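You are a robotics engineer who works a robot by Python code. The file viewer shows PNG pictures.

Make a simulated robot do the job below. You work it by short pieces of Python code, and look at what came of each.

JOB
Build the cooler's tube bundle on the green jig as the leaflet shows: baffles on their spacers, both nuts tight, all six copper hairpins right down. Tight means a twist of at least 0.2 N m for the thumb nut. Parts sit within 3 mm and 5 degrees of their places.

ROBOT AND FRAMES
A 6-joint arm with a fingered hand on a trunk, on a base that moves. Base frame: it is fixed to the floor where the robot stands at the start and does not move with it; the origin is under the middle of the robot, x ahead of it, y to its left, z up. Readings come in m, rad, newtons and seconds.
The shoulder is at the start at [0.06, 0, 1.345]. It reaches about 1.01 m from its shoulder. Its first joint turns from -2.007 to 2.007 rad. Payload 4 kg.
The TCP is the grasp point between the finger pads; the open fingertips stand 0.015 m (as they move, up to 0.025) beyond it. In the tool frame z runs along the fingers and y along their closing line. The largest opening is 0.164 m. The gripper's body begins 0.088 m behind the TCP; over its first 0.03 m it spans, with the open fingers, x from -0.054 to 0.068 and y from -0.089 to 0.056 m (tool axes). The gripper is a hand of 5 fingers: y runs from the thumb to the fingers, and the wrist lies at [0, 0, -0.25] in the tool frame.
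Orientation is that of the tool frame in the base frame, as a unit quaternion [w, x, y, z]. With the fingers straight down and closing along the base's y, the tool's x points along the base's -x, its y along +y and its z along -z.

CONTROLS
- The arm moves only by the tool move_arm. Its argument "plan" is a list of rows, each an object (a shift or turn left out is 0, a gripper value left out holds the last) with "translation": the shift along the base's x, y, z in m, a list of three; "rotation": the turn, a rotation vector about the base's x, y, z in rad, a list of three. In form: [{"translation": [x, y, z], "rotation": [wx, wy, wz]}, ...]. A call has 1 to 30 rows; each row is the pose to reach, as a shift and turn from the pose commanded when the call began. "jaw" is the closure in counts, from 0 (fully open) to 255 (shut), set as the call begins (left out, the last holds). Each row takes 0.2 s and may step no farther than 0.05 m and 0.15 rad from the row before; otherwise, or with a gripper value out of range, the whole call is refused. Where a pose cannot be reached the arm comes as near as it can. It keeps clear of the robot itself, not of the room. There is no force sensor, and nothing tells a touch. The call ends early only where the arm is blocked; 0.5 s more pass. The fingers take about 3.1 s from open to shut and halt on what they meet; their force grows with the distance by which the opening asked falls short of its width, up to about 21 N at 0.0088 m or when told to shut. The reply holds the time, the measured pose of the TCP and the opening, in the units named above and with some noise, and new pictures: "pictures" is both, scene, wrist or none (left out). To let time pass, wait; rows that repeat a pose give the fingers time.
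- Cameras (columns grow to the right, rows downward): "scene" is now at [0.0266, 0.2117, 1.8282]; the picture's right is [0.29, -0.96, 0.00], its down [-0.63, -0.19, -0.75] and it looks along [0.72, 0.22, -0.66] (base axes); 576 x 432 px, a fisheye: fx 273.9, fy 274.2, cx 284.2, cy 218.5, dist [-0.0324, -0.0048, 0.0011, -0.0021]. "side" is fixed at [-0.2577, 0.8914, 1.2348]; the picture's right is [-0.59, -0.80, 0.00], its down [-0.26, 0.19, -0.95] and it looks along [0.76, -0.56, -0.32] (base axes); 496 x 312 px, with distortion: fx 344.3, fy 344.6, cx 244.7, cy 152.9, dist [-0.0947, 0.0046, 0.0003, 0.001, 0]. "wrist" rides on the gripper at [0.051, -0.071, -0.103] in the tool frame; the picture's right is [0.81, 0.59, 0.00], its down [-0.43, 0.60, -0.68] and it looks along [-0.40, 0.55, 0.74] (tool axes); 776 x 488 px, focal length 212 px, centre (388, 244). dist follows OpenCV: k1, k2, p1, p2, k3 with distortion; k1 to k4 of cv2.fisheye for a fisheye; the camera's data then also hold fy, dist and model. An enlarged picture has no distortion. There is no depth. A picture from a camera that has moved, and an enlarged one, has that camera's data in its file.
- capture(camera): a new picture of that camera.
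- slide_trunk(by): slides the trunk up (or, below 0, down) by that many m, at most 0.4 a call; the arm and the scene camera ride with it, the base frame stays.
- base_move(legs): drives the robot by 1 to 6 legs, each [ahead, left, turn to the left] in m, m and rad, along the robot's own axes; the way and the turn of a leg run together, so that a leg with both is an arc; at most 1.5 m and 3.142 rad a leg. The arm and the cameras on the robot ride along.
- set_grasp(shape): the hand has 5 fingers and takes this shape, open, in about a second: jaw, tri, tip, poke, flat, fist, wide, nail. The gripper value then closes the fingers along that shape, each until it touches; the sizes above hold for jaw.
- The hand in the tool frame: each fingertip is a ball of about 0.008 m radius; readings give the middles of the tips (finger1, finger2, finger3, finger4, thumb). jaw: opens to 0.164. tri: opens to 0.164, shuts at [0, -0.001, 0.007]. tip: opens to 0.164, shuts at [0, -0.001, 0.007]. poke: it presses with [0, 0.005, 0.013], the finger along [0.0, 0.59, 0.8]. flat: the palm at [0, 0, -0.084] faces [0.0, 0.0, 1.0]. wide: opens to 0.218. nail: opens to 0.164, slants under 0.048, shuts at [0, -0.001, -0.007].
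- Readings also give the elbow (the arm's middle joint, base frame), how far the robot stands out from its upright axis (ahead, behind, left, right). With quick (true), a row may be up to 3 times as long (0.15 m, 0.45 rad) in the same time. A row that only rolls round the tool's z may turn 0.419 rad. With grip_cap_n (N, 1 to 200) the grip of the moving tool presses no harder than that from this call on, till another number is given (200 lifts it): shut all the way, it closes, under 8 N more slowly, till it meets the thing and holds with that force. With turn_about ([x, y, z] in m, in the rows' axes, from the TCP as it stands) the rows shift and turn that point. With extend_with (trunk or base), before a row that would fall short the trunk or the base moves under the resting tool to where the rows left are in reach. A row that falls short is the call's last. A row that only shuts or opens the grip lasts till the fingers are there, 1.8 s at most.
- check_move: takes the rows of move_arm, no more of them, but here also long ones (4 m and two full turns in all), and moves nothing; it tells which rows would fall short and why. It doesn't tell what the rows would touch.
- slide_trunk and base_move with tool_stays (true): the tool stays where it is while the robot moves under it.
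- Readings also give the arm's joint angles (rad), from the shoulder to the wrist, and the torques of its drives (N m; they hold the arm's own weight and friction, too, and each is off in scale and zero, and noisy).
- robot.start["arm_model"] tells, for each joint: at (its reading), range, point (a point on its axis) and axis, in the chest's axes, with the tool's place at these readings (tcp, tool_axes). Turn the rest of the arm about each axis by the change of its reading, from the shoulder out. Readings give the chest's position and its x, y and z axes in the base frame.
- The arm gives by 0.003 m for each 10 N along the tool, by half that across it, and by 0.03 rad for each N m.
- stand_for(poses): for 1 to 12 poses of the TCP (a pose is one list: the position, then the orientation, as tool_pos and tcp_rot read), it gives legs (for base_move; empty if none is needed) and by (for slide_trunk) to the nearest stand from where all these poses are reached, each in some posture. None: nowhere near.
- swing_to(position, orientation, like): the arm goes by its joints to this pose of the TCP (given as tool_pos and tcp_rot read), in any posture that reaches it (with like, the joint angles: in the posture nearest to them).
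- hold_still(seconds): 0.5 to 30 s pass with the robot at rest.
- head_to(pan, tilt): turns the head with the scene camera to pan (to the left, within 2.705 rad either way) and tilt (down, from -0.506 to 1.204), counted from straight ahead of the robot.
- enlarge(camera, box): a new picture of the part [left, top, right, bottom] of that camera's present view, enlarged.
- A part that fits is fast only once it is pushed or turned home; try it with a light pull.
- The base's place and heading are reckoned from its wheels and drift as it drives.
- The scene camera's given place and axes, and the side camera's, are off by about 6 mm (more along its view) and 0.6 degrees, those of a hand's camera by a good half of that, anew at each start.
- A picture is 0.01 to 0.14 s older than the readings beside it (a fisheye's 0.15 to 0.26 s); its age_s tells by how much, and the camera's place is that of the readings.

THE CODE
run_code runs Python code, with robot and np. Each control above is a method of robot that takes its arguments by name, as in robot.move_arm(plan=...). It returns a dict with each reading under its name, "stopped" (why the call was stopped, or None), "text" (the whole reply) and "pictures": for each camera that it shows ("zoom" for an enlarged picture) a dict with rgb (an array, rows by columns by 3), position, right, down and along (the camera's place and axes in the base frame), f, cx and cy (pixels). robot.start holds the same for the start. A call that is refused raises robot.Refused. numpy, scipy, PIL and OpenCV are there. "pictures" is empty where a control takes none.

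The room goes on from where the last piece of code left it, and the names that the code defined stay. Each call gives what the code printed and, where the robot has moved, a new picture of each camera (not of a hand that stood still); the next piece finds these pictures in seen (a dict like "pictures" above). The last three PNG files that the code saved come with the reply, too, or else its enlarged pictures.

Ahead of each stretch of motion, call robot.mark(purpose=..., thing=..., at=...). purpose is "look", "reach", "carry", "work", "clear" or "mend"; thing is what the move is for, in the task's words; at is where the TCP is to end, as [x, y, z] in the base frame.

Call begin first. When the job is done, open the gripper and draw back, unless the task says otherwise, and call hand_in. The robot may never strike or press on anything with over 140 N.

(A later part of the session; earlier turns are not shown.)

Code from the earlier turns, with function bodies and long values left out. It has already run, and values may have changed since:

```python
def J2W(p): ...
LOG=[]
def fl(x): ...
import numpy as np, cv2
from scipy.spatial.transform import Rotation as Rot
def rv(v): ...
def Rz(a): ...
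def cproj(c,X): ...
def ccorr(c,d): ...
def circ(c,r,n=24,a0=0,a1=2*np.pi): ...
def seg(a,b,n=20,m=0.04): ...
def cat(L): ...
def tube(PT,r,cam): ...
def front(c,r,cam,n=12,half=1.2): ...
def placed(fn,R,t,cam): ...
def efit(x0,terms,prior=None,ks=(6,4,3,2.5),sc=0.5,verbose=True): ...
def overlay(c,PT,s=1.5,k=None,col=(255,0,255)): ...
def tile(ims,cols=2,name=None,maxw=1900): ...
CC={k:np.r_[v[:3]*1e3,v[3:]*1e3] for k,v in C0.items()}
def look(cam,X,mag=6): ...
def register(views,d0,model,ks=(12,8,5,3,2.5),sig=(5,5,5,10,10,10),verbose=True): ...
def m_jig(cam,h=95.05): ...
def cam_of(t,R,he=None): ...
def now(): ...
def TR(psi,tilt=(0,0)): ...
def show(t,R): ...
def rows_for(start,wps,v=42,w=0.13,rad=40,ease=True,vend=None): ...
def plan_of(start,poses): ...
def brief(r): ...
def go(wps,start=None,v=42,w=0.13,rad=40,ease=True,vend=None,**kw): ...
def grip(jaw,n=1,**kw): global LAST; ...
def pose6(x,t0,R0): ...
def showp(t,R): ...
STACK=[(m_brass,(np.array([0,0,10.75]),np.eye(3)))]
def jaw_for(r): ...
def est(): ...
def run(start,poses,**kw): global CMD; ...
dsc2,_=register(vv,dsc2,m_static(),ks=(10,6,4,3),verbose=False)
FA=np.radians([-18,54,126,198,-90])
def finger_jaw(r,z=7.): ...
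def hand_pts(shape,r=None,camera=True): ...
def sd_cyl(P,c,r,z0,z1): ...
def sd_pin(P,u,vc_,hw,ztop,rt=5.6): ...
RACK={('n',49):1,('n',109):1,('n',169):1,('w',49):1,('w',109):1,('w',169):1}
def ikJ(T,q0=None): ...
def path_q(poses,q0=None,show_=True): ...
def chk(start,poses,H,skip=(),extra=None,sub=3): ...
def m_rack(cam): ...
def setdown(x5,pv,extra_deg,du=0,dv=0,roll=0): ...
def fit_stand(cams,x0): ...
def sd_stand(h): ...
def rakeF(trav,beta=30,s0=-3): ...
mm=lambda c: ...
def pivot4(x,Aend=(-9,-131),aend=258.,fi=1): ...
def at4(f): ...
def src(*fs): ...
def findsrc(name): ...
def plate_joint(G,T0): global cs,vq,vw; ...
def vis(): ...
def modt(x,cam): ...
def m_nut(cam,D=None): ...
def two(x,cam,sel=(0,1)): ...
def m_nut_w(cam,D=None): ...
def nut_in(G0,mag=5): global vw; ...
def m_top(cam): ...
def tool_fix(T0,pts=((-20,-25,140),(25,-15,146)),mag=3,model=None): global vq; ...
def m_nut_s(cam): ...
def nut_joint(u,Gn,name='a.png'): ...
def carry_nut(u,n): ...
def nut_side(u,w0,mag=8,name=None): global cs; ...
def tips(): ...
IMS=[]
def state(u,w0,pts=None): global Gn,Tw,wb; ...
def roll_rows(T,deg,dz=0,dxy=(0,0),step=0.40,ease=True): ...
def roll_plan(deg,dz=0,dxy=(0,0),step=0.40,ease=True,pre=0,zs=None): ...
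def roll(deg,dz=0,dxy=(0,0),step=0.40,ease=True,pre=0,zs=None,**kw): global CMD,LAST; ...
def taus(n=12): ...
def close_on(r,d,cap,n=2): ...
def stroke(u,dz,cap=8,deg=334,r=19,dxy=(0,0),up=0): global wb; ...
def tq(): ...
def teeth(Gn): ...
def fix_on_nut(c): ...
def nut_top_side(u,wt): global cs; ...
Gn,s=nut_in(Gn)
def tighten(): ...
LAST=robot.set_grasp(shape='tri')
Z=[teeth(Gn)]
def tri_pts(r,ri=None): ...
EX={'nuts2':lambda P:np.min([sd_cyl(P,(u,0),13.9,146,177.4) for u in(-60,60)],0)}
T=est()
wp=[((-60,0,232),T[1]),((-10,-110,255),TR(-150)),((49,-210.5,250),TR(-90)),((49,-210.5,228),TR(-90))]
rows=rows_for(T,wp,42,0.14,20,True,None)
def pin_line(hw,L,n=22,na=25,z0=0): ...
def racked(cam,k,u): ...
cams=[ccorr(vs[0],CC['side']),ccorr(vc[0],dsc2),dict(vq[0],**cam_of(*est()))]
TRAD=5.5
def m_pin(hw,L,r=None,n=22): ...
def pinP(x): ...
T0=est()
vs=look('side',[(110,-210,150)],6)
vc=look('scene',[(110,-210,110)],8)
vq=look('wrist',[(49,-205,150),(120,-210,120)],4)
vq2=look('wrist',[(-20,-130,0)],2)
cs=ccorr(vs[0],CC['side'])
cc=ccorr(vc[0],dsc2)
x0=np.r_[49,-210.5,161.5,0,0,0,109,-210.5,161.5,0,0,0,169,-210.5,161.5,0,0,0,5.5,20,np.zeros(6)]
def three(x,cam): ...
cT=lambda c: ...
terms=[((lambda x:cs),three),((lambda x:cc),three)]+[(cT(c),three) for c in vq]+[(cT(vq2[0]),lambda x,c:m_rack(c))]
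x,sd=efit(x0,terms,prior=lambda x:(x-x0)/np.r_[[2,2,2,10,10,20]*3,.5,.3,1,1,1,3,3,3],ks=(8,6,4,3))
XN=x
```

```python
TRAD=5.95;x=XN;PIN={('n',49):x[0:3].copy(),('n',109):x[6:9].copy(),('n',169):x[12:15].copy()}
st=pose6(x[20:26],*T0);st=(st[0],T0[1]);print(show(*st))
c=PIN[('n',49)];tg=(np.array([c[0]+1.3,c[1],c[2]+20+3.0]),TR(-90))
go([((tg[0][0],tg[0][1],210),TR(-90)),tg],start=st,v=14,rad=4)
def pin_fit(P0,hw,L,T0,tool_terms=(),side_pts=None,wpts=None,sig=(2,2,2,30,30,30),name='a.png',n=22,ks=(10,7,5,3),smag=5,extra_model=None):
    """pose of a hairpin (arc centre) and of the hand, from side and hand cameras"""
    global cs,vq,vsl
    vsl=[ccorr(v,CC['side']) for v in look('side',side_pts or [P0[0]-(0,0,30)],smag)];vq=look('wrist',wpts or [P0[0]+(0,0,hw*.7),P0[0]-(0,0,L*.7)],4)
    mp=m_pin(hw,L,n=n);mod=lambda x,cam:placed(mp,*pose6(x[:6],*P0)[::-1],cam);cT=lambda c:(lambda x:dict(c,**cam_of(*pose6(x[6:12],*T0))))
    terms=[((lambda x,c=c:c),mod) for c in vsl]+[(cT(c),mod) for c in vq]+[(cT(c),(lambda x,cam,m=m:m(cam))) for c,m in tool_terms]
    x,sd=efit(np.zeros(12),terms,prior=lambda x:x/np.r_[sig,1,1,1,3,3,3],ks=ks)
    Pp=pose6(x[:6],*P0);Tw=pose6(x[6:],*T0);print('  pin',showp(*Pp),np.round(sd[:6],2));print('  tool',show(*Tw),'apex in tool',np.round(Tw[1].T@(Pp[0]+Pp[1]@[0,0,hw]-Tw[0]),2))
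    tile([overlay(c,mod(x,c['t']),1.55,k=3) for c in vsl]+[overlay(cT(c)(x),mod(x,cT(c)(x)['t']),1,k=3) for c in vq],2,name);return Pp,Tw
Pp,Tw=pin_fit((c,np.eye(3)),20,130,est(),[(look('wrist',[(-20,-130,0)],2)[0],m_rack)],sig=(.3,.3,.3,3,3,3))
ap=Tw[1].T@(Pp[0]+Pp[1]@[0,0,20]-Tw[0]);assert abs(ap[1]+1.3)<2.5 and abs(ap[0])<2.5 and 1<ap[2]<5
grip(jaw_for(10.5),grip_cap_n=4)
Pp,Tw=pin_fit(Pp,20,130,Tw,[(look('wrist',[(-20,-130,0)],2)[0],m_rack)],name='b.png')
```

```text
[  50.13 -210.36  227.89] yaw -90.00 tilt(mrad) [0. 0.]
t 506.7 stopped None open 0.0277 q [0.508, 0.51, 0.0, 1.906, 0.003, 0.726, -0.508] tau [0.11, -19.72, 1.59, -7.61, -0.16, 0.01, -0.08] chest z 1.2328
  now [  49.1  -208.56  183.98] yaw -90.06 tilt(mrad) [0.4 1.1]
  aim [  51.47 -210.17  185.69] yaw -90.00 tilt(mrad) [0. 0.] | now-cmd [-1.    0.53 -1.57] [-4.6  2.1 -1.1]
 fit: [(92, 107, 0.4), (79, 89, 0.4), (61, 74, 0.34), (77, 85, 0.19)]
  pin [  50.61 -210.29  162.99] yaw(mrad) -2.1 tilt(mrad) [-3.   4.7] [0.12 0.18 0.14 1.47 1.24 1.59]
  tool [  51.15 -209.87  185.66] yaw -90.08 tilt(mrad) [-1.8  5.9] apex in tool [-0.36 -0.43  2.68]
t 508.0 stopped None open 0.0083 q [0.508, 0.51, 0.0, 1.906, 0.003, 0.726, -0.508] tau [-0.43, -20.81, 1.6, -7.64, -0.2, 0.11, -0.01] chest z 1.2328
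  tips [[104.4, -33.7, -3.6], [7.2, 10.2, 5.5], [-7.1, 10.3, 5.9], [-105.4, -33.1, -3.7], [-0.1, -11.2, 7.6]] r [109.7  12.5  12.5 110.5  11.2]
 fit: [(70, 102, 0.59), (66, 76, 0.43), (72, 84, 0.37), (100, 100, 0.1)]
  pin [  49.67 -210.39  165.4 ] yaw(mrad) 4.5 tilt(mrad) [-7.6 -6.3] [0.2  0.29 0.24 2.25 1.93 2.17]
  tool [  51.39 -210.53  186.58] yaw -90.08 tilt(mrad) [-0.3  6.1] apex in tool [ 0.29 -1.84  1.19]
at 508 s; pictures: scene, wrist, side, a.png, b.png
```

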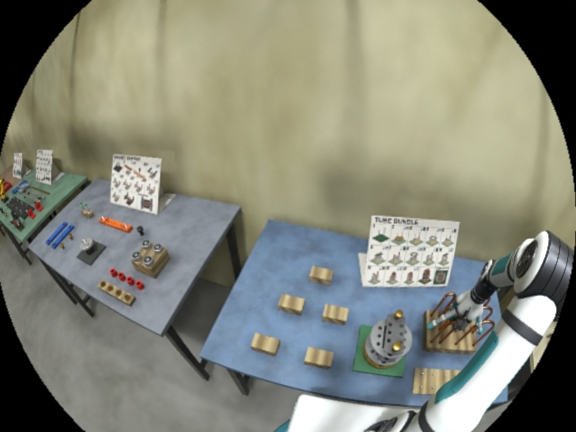

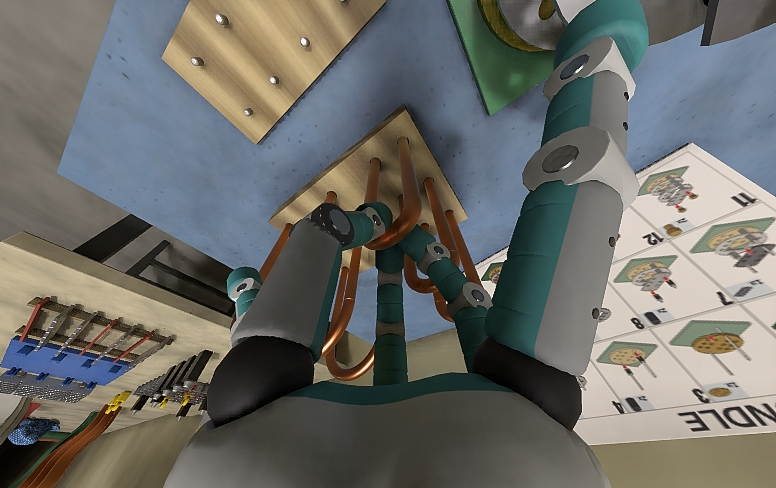

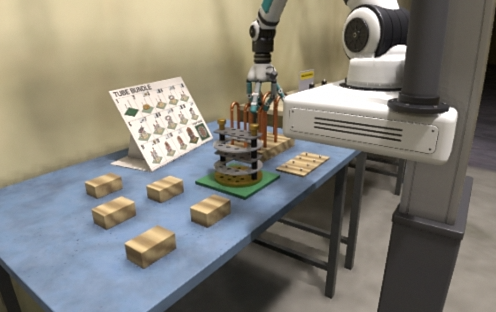

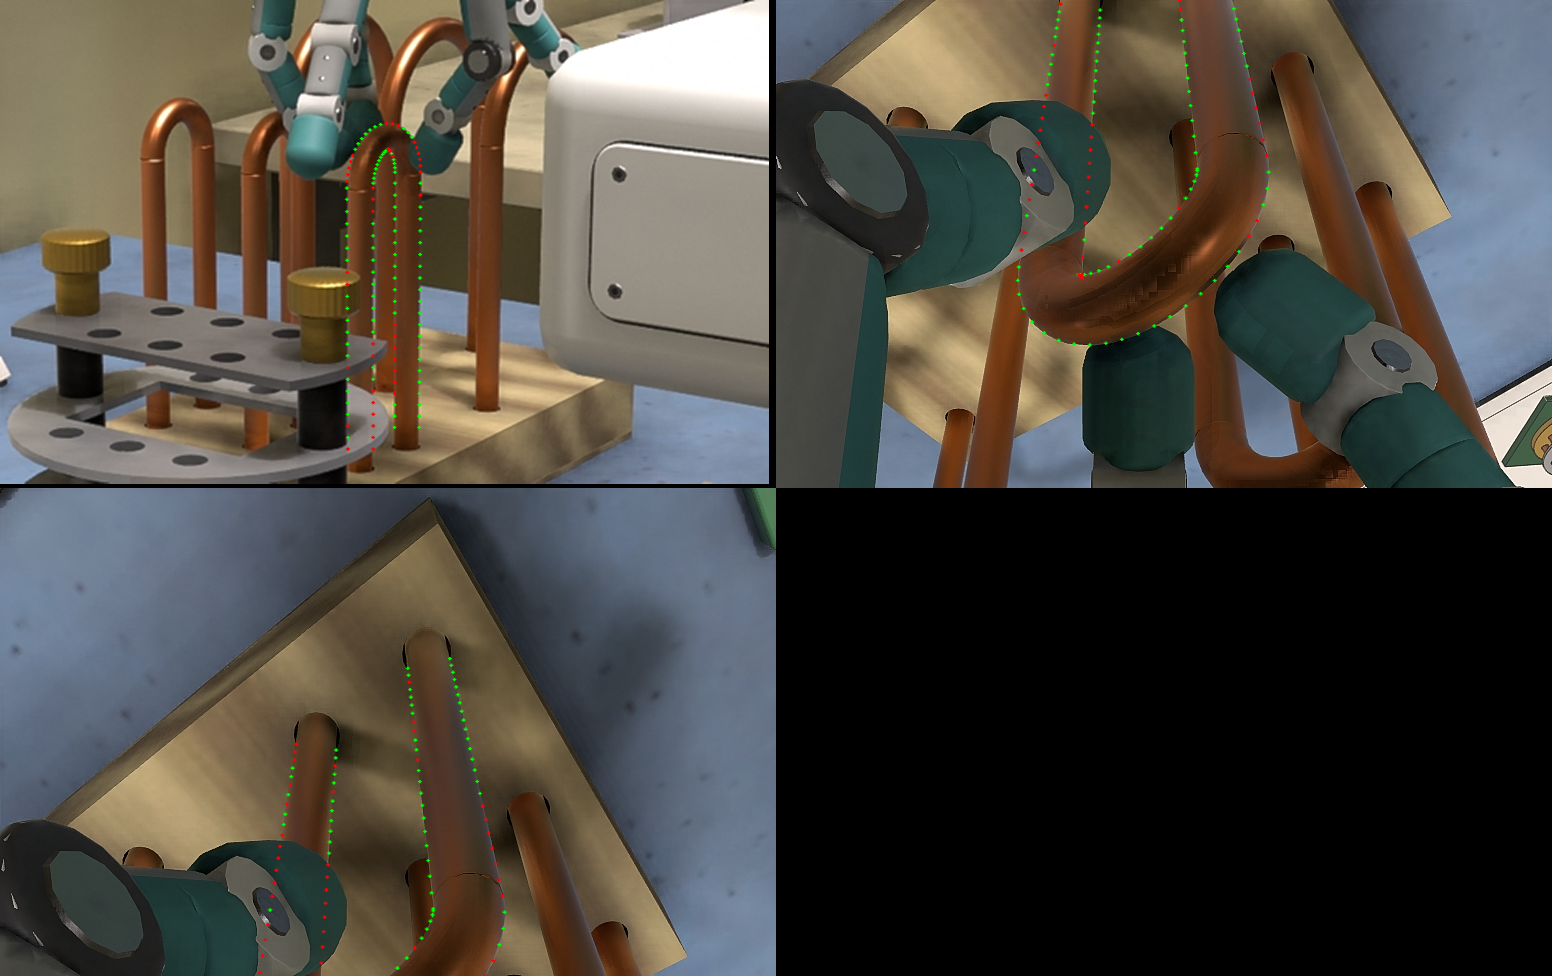

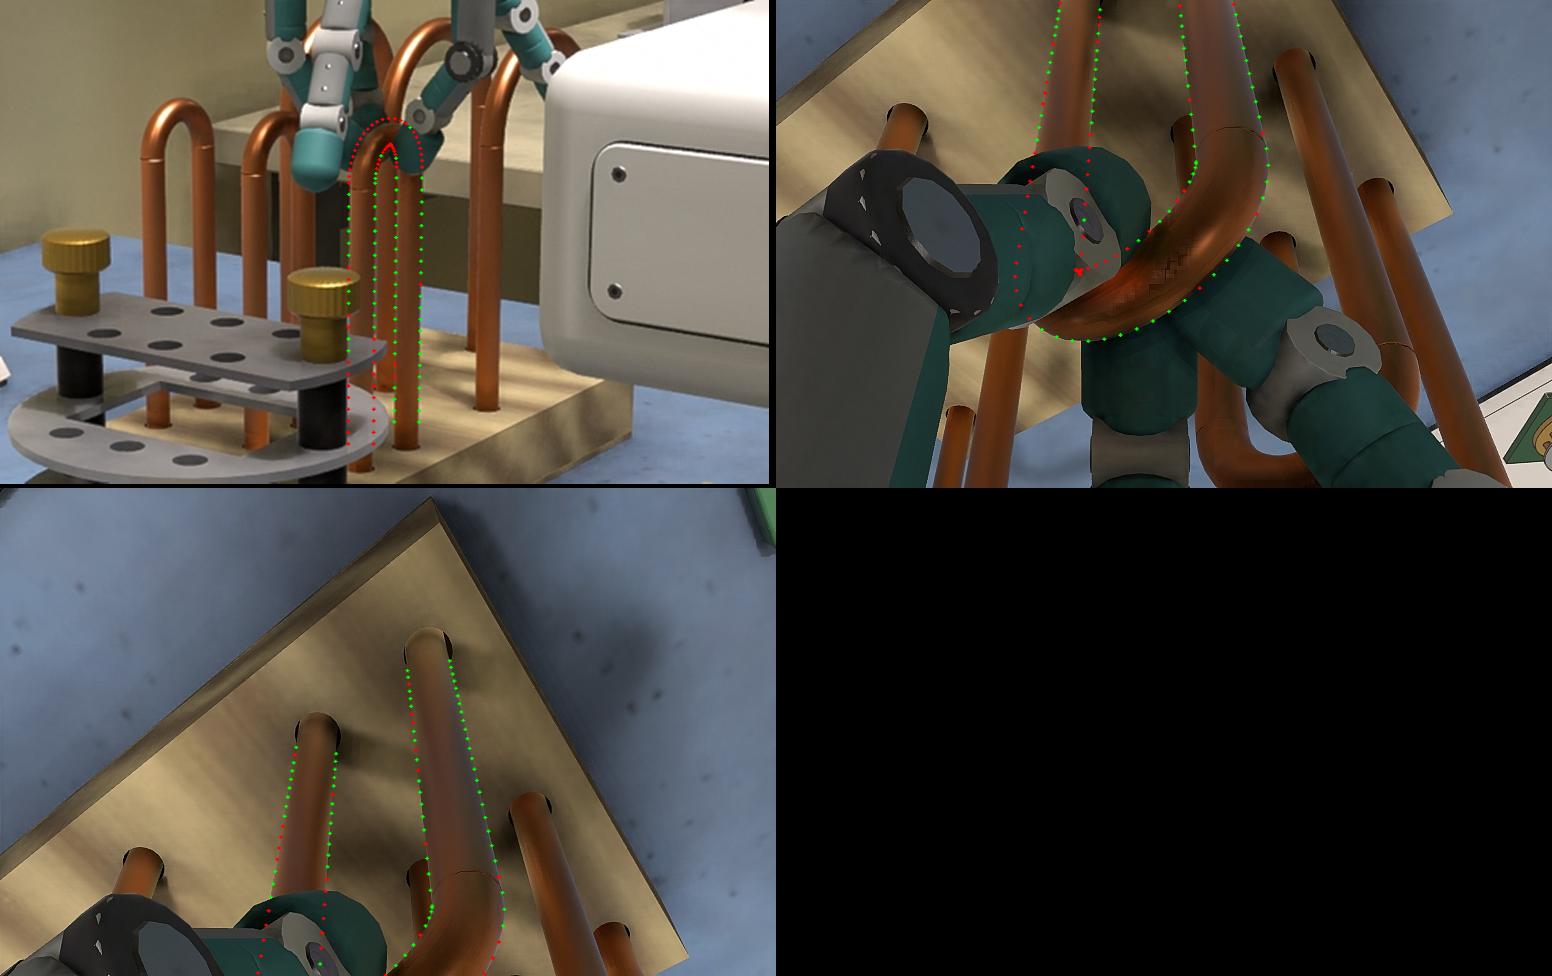

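```python
RACK.pop(('n',49))
robot.mark(purpose='carry',thing='first narrow hairpin into the far row',at=fl(J2W((30.5,0,200))))
T=est();wp=[(T[0]+(0,0,55),T[1]),((30,-150,335),TR(-90)),((24,-75,360),TR(-90)),((24,-20,360),TR(-90)),((30.5,0,357),TR(-90))]
rows=rows_for(T,wp,18,.13,22,True,[.7,.45,.25,.1]);print(len(rows))
run(T,rows);assert LAST['stopped'] is None;print(np.round(np.array(LAST['fingertips'])*1e3,1).tolist())
vs=look('side',[(30,0,250)],3)+look('side',[(30,0,160)],8);vq=look('wrist',[(30,0,160),(30,0,340)],4)
tile([cv2.resize(v['rgb'],None,fx=1.55,fy=1.55) for v in vs]+[v['rgb'] for v in vq],2,'a.png');
```

```text
22
t 513.5 stopped None open 0.0084 q [0.082, 0.035, 0.0, 2.056, 0.002, 1.049, -0.08] tau [0.09, -12.85, 1.62, -10.13, -0.2, 0.01, -0.11] chest z 1.2331
  now [ 28.21   1.87 355.32] yaw -90.03 tilt(mrad) [ 3.2 -0.1]
  aim [ 30.5   0.  357. ] yaw -90.00 tilt(mrad) [0. 0.] | now-cmd [-1.26  0.45 -1.12] [-1.8  0.9 -0.5]
[[98.7, -30.8, 0.0], [7.2, 10.2, 5.5], [-5.8, 9.8, 7.2], [-101.3, -32.4, -1.4], [0.5, -11.2, 5.4]]
at 513 s; pictures: scene, wrist, side, a.png
```

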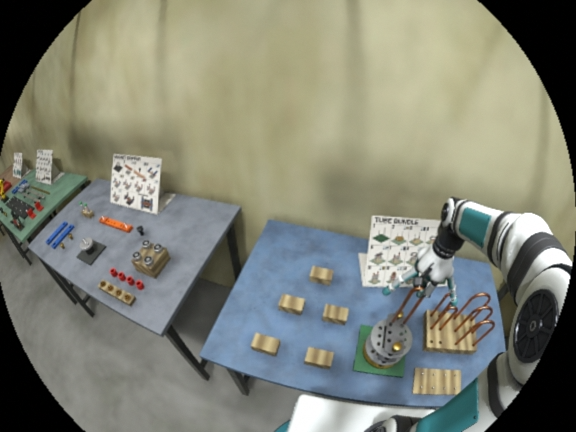

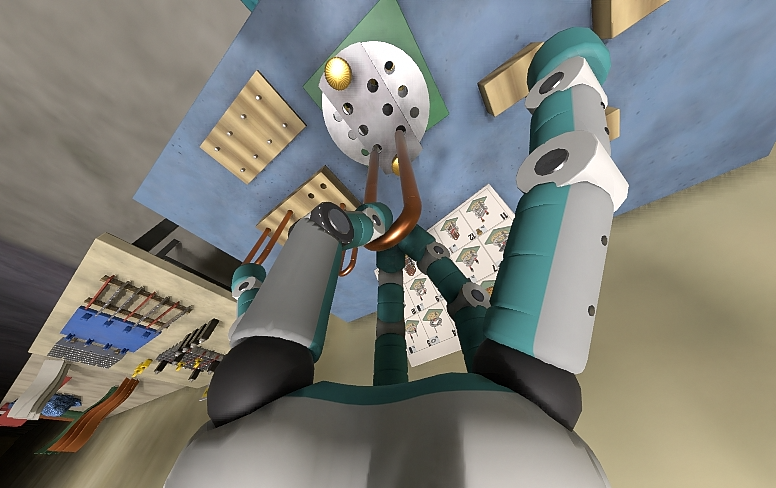

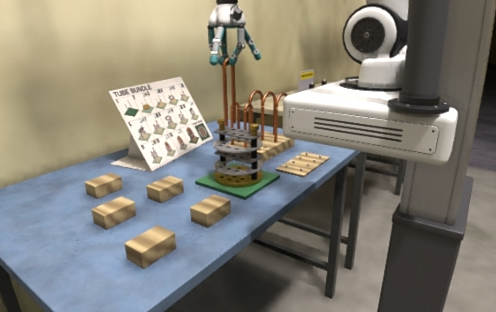

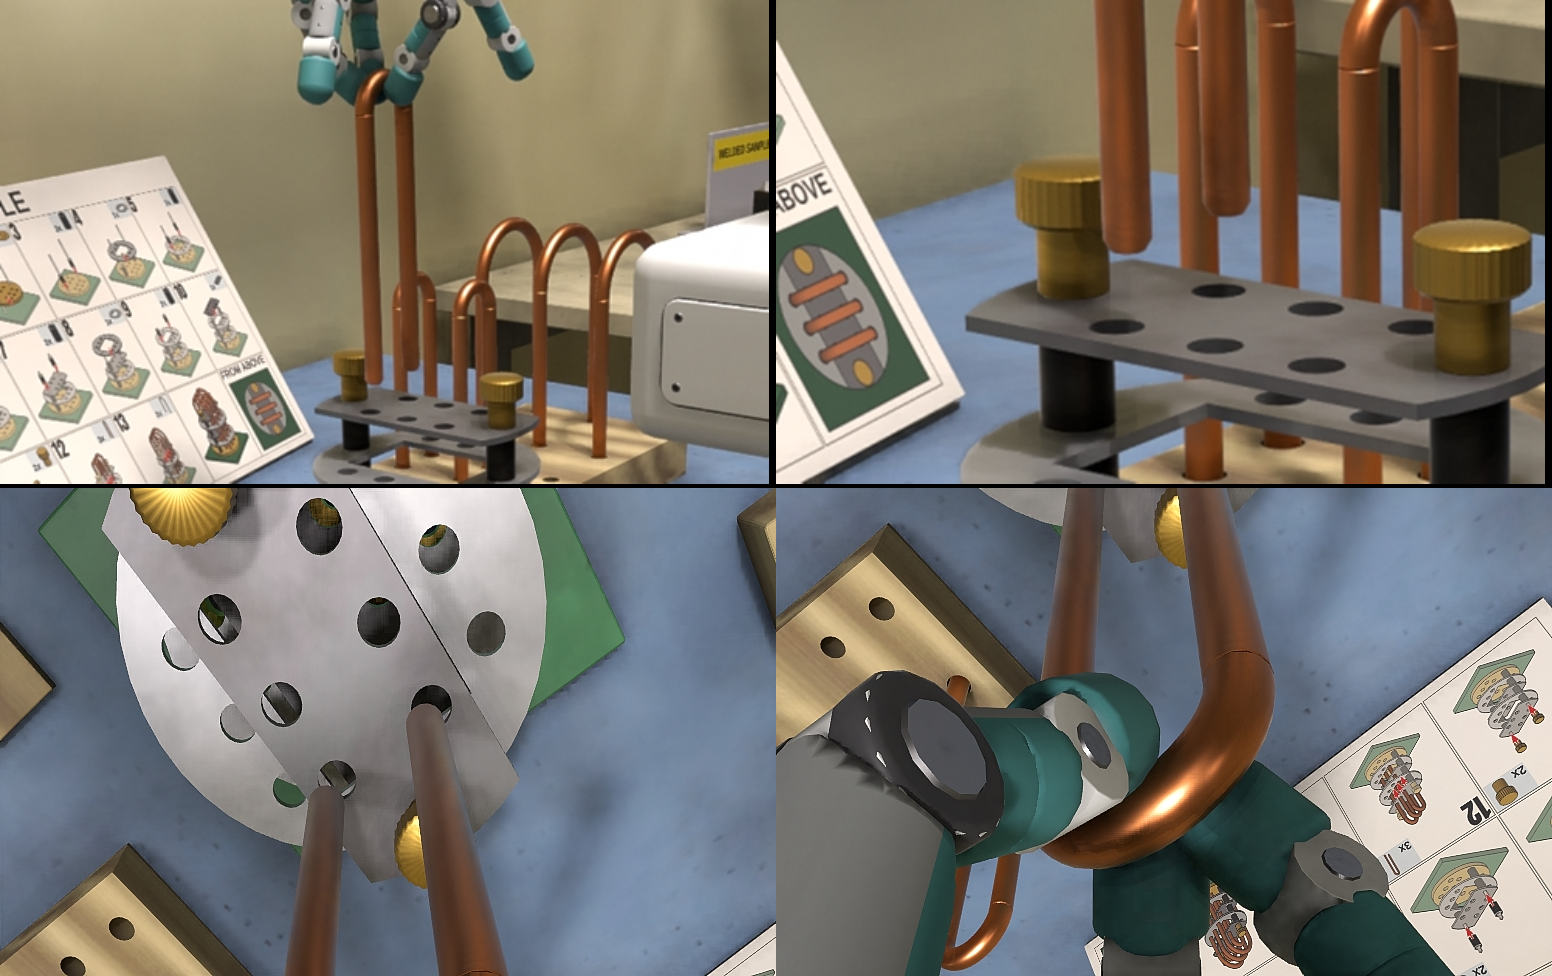

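```python
def m_pinfull(hw,L,n=26,wlim=None):
    def f(cam):
        return cat([tube(pin_line(hw,L-3,n),TRAD,cam)]+[front((0,v,-L),TRAD-.9,cam,9,0.7) for v in(-hw,hw)])
    return f
def m_top2(cam):
    S=STACK[-1][1];R_=STACK[-2][1]
    ring=lambda c:cat([circ((0,0,0),74.85,24,-2.5,-.64),circ((0,0,0),74.85,24,.64,2.5)]+[circ((u,v,0),6.8,20) for u in(-30,0,30) for v in(-45,45)])
    strip=lambda c:cat([seg((-67,32.5,0),(67,32.5,0),30),seg((-67,-32.5,0),(67,-32.5,0),30)]+[circ((u,v,0),6.8,20) for u in(-30,0,30) for v in(-20,20)])
    return cat([placed(strip,S[1],S[0],cam),placed(ring,R_[1],R_[0],cam)])
DSC=dsc2.copy()
def pin_hang(P0,hw,L,fitL=False,scene=True,name='a.png',ks=(14,10,7,5,3),wmin=None):
    """pose of the hanging hairpin over the stack"""
    global vsl,vq,vc,Tw,DSC
    T0=est();c=P0[0];wt=c[2]-L
    vsl=[ccorr(v,CC['side']) for v in look('side',[(c[0],0,max(wt,120)+15),(c[0],0,c[2]-15)],6)];vq=look('wrist',[(c[0]-15,0,150),(c[0],0,c[2]-30)],4)
    x,sd=efit(np.zeros(6),[((lambda x:dict(vq[0],**cam_of(*pose6(x,*T0)))),lambda x,cam:m_top2(cam))],prior=lambda x:x/np.array([1.2,1.2,1.,4,4,4]),ks=(12,8,5,3));Tw=pose6(x,*T0);print('  tool',show(*Tw),'minus est',np.round(x,2))
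    cams=vsl+[dict(v,**cam_of(*Tw)) for v in vq]
    if scene:
        vc=look('scene',[(c[0],0,(wt+c[2])/2-25)],6);DSC,_=register(vc,DSC,lambda cam:cat([m_top2(cam),m_jig(cam)]),ks=(8,5,3),verbose=False);cams.append(ccorr(vc[0],DSC))
    mod=lambda x,cam:placed(m_pinfull(hw,L+x[6]),*pose6(x[:6],*P0)[::-1],cam)
    x,sd=efit(np.zeros(7),[((lambda x,c=c:c),mod) for c in cams],prior=lambda x:x/np.array([3,3,3,30,30,30,5 if fitL else .02]),ks=ks)
    Pp=pose6(x[:6],*P0);L=L+x[6];tp=[Pp[0]+Pp[1]@[0,v,-L] for v in(hw,-hw)]
    print('  pin',showp(*Pp),'L %.2f'%L,np.round(sd,2));print('  tips',np.round(tp,2).tolist(),'apex in tool',np.round(Tw[1].T@(Pp[0]+Pp[1]@[0,0,hw]-Tw[0]),2))
    tile([overlay(c,mod(x,c['t']),776/c['rgb'].shape[1] if c['cam']!='scene' else .85,k=3) for c in cams],3,name);return Pp,L,np.array(tp)
T=est();P0=(T[0]+(-.5,0,-23.3),np.eye(3))
Pp,L,tp=pin_hang(P0,20,168,fitL=True)
```

```text
fit: [(277, 282, 0.19)]
  tool [ 29.87  -1.9  357.13] yaw -90.00 tilt(mrad) [12.7  3.5] minus est [ 0.15 -2.28  0.45 12.72  3.46  0.05]
 fit: [(58, 74, 0.84), (47, 83, 0.97), (72, 80, 0.27), (102, 119, 0.3), (37, 95, 1.25)]
  pin [ 29.68  -2.3  334.27] yaw(mrad) 17.1 tilt(mrad) [-1.9 10.2] L 168.47 [0.08 0.05 0.13 0.45 0.59 1.16 0.16]
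  tips [[27.62, 17.38, 165.78], [28.3, -22.61, 165.85]] apex in tool [-0.4   0.03  2.86]
at 513 s; pictures: a.png
```

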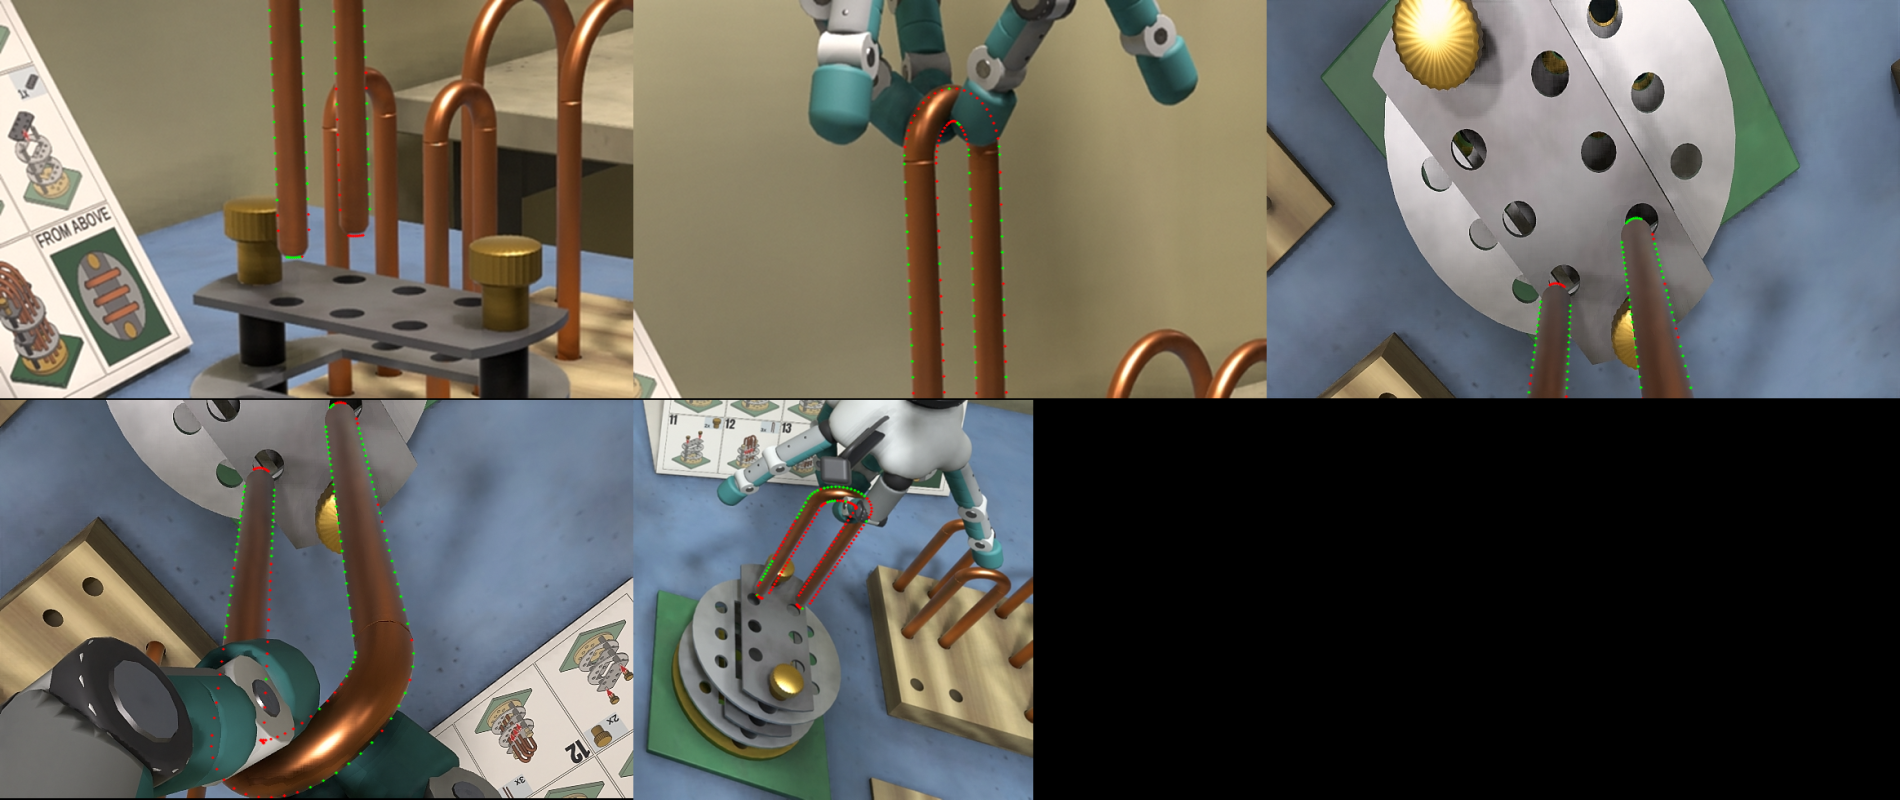

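```python
def pin_hang(P0,hw,L,fitL=False,name='a.png',ks=(12,8,5,3),verbose=True,cut=None):
    """pose of the hanging hairpin over the stack; cut: hide the legs below this height"""
    global vsl,vq,vc,Tw,DSC
    Te=est();Tn=now();T0=(Te[0]*.6+Tn[0]*.4+(.2,-.3,.3),Tn[1]);c=P0[0];wt=c[2]-L
    vsl=[ccorr(v,CC['side']) for v in look('side',[(c[0],0,max(wt,120)+15),(c[0],0,c[2]-15)],6)];vq=look('wrist',[(c[0]-15,0,150),(c[0],0,c[2]-30)],4)+look('wrist',[(0,-110,0)],2.2)
    vc=look('scene',[(c[0],0,(wt+c[2])/2-45)],6)
    cT=lambda v:(lambda x:dict(v,**cam_of(*pose6(x[7:13],*T0))));cC=lambda x:ccorr(vc[0],DSC+x[13:19])
    far=lambda x,cam:cat([m_rack(cam),m_jig(cam)]);top=lambda x,cam:m_top2(cam)
    x=np.zeros(19);sg=np.r_[3,3,3,30,30,30,5 if fitL else .02,1,1,1,3,3,3,1,1,1,2,2,2]
    st=[(cT(vq[0]),top),(cT(vq[2]),far),(cC,top),(cC,far)]
    x,sd=efit(x,st,prior=lambda x:x/sg,ks=(10,6,4),verbose=False)
    if cut is None: mod=lambda x,cam:placed(m_pinfull(hw,L+x[6]),*pose6(x[:6],*P0)[::-1],cam)
    else: mod=lambda x,cam:placed(m_pin(hw,c[2]-cut),*pose6(x[:6],*P0)[::-1],cam)
    pt=[((lambda x,c=c:c),mod) for c in vsl]+[(cT(vq[0]),mod),(cT(vq[1]),mod),(cC,mod)]
    x1,sd=efit(x[:7],[((lambda y,f=f:f(x)),m) for f,m in pt],prior=lambda y:y/sg[:7],ks=ks,verbose=False);x[:7]=x1
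    x,sd=efit(x,pt+st,prior=lambda x:x/sg,ks=(5,3),verbose=verbose)
    Tw=pose6(x[7:13],*T0);Pp=pose6(x[:6],*P0);L=L+x[6];tp=[Pp[0]+Pp[1]@[0,v,-L] for v in(hw,-hw)]
    print('  tool',show(*Tw),'minus est',np.round(Tw[0]-Te[0],2),'head',np.round(x[13:],1));print('  pin',showp(*Pp),'L %.2f'%L,np.round(sd[:7],2));print('  tips',np.round(tp,2).tolist(),'apex in tool',np.round(Tw[1].T@(Pp[0]+Pp[1]@[0,0,hw]-Tw[0]),2))
    ims=[]
    for f,m in pt:
        c_=f(x);ims.append(overlay(c_,cat([m(x,c_['t']),m_top2(c_['t'])]),776/c_['rgb'].shape[1] if c_['cam']!='scene' else .85,k=3))
    c_=cT(vq[2])(x);ims.append(overlay(c_,far(x,c_['t']),1,k=3));tile(ims,3,name);DSC=DSC+x[13:19]*.5
    return Pp,L,np.array(tp)
DSC=dsc2.copy()
import time;t0=time.time();Pp,L,tp=pin_hang((Pp[0]+(0,2,0),Pp[1]),20,168.4,fitL=True);print(time.time()-t0)
```

```text
fit: [(66, 74, 0.48), (73, 85, 0.38), (71, 78, 0.22), (105, 124, 0.27), (67, 117, 0.89), (274, 280, 0.33), (137, 167, 0.63), (266, 295, 0.35), (129, 133, 0.19)]
  tool [ 30.25  -0.78 356.94] yaw -90.00 tilt(mrad) [7.8 5. ] minus est [ 0.53 -1.16  0.26] head [ 6.7 -0.4 -4.2  2.4 -5.9  4.4]
  pin [ 29.04  -0.82 335.68] yaw(mrad) 21.4 tilt(mrad) [-9.2  5.8] L 169.64 [0.09 0.09 0.11 0.56 0.57 1.09 0.13]
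  tips [[27.63, 17.61, 165.87], [28.49, -22.38, 166.23]] apex in tool [ 0.13 -1.09  1.27]
7.92051887512207
at 513 s; pictures: a.png
```

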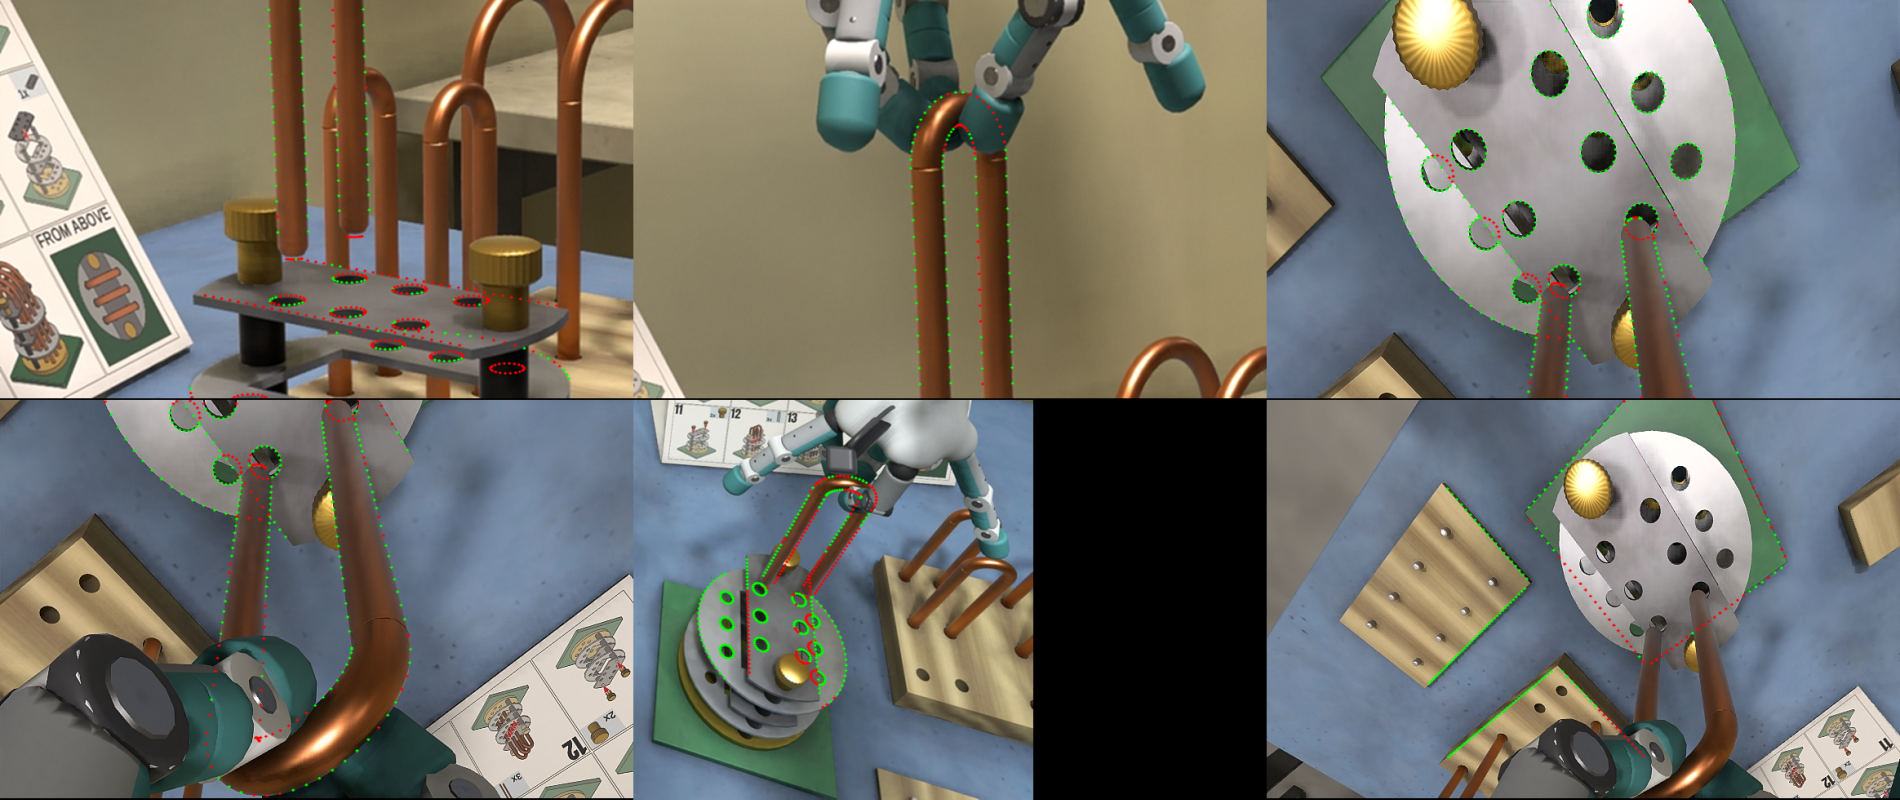

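```python
def crop(c,PT,X,half,s):
    a=overlay(c,PT,s);p=(cproj(c,np.array(X,float))+.5)*s;x0,y0=int(p[0]-half),int(p[1]-half);a=cv2.copyMakeBorder(a,half,half,half,half,0);return a[y0+half:y0+3*half,x0+half:x0+3*half]
v1=ccorr(look('side',[(30,0,160)],12)[0],CC['side']);v2=look('wrist',[(30,0,160)],10)[0];v2=dict(v2,**cam_of(*Tw));v3=look('scene',[(30,0,180)],12)[0]
dS,sd=register([ccorr(vc[0],np.zeros(6))],dsc2,lambda cam:cat([m_top2(cam),m_jig(cam),m_rack(cam)]),ks=(10,6,4,3));print(dsc2,dS,sd)
v3=ccorr(v3,dS)
M=lambda c:cat([placed(m_pinfull(20,L),Pp[1],Pp[0],c['t']),m_top2(c['t'])])
tile([crop(v1,M(v1),(29,0,160),300,2.2),crop(v2,M(v2),(29,0,160),300,1.8),crop(v3,M(v3),(29,0,190),300,2.0)],3,'a.png');print(v3['t'],v3['R'],v1['t'])
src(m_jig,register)
```

```text
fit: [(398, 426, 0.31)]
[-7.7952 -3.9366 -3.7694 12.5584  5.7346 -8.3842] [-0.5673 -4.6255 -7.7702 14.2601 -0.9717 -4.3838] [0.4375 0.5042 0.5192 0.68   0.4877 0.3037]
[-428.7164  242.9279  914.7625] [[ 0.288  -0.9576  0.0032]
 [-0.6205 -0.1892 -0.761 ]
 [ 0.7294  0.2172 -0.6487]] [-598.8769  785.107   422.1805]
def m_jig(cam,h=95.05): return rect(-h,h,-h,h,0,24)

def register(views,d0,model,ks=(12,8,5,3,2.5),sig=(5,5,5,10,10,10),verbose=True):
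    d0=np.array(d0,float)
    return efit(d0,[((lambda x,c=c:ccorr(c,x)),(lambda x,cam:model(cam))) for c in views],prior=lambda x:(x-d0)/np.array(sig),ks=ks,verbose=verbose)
at 513 s; pictures: a.png
```

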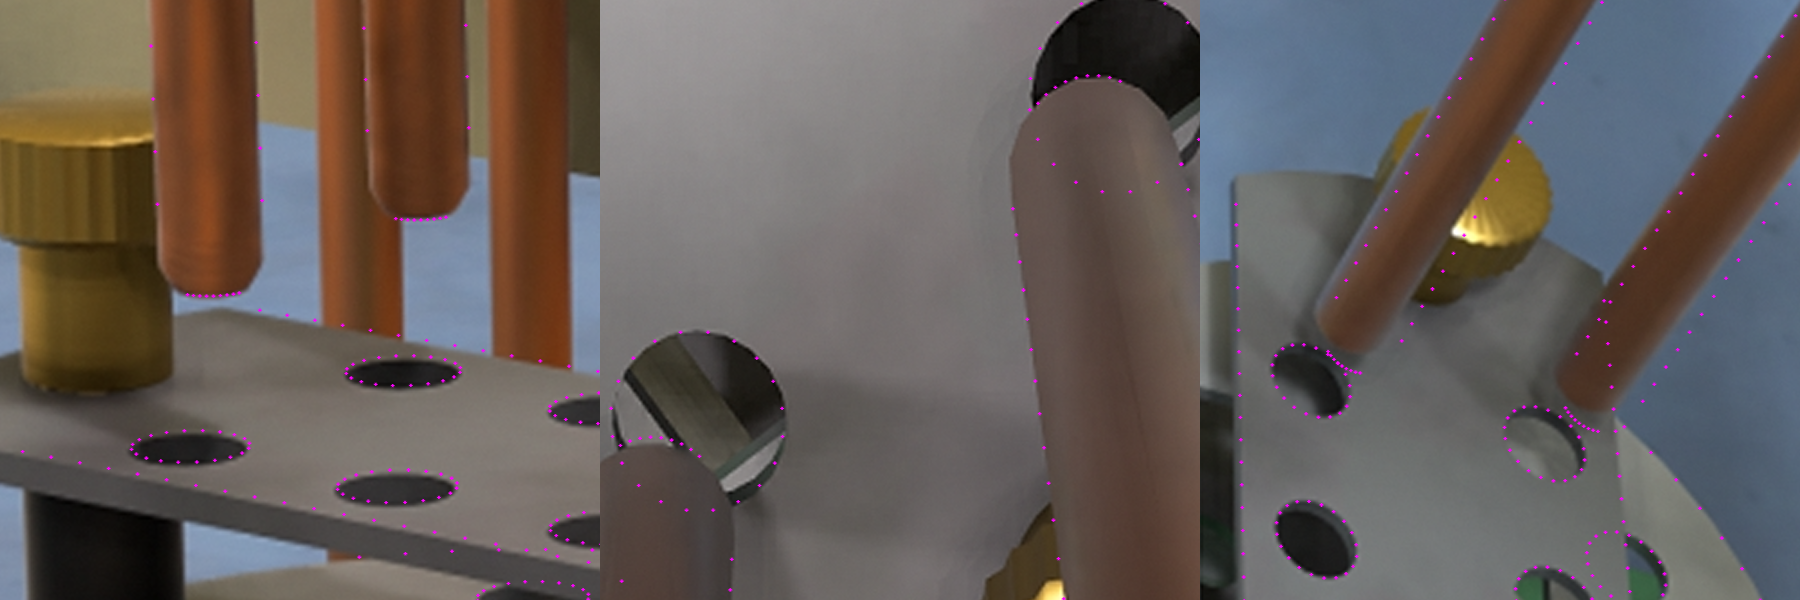

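```python
def m_pinfull(hw,L,n=26):
    def f(cam):
        steep=abs(cam[2])>300 and np.hypot(cam[0],cam[1])<200
        ends=[front((0,v,-L+3),TRAD,cam,9,0.7) if steep else front((0,v,-L),4.3,cam,9,0.7) for v in(-hw,hw)]
        return cat([tube(pin_line(hw,L-4,n),TRAD,cam)]+ends)
    return f
def pin_move(Pp,L,tip_goal,dR=np.eye(3),fr=(.35,.75,1,1),zf=None):
    """move so that the tips' middle goes to tip_goal while the hairpin turns by dR about it"""
    T=est();m=Pp[0]+Pp[1]@[0,0,-L];rows=[];r=Rot.from_matrix(dR).as_rotvec();d=np.array(tip_goal,float)-m
    for i,a in enumerate(fr):
        Ra=rv(r*a);rows.append((m+d*np.array([a,a,a if zf is None else zf[i]])+Ra@(T[0]-m),Ra@T[1]))
    run(T,rows);return (np.array(tip_goal,float)+dR@Pp[1]@[0,0,L],dR@Pp[1])
for c_ in ('side','scene','wrist'):
    p=robot.capture(camera=c_)['pictures'][c_];print(c_,{k:v for k,v in p.items() if k in('age_s','time_s')})
P1=pin_move(Pp,L,(30,-.3,152),Rz(-0.019),fr=(.2,.55,.85,1,1))
DSC=dS.copy();Pp,L,tp=pin_hang(P1,20,169,fitL=True,ks=(8,5,3))
```

```text
side {'age_s': 0.092}
scene {'age_s': 0.224}
wrist {'age_s': 0.085}
t 515.0 stopped None open 0.0079 q [0.079, 0.061, 0.0, 2.066, 0.002, 1.014, -0.061] tau [-0.56, -14.09, 1.61, -9.41, -0.21, 0.07, -0.05] chest z 1.2331
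  now [ 31.24   2.05 341.63] yaw -90.95 tilt(mrad) [-0.  2.]
  aim [ 31.71   2.43 342.63] yaw -91.09 tilt(mrad) [0. 0.] | now-cmd [-0.22 -1.42 -0.75] [-5.   3.1  2.4]
 fit: [(46, 74, 0.83), (78, 87, 0.48), (69, 83, 0.33), (101, 120, 0.31), (88, 132, 0.7), (269, 276, 0.21), (135, 163, 0.54), (257, 287, 0.37), (135, 137, 0.24)]
  tool [ 32.79  -0.29 342.69] yaw -90.83 tilt(mrad) [9. 7.] minus est [ 1.09 -2.72  0.06] head [ 0.2 -0.4 -0.3 -0.2 -0.2  0.2]
  pin [ 31.76  -0.2  320.84] yaw(mrad) 9.5 tilt(mrad) [ 4.9 19. ] L 169.79 [0.08 0.08 0.11 0.54 0.6  1.29 0.14]
  tips [[28.34, 20.64, 151.18], [28.72, -19.36, 150.98]] apex in tool [-0.03 -0.64  1.85]
at 515 s; pictures: scene, wrist, side, a.png
```

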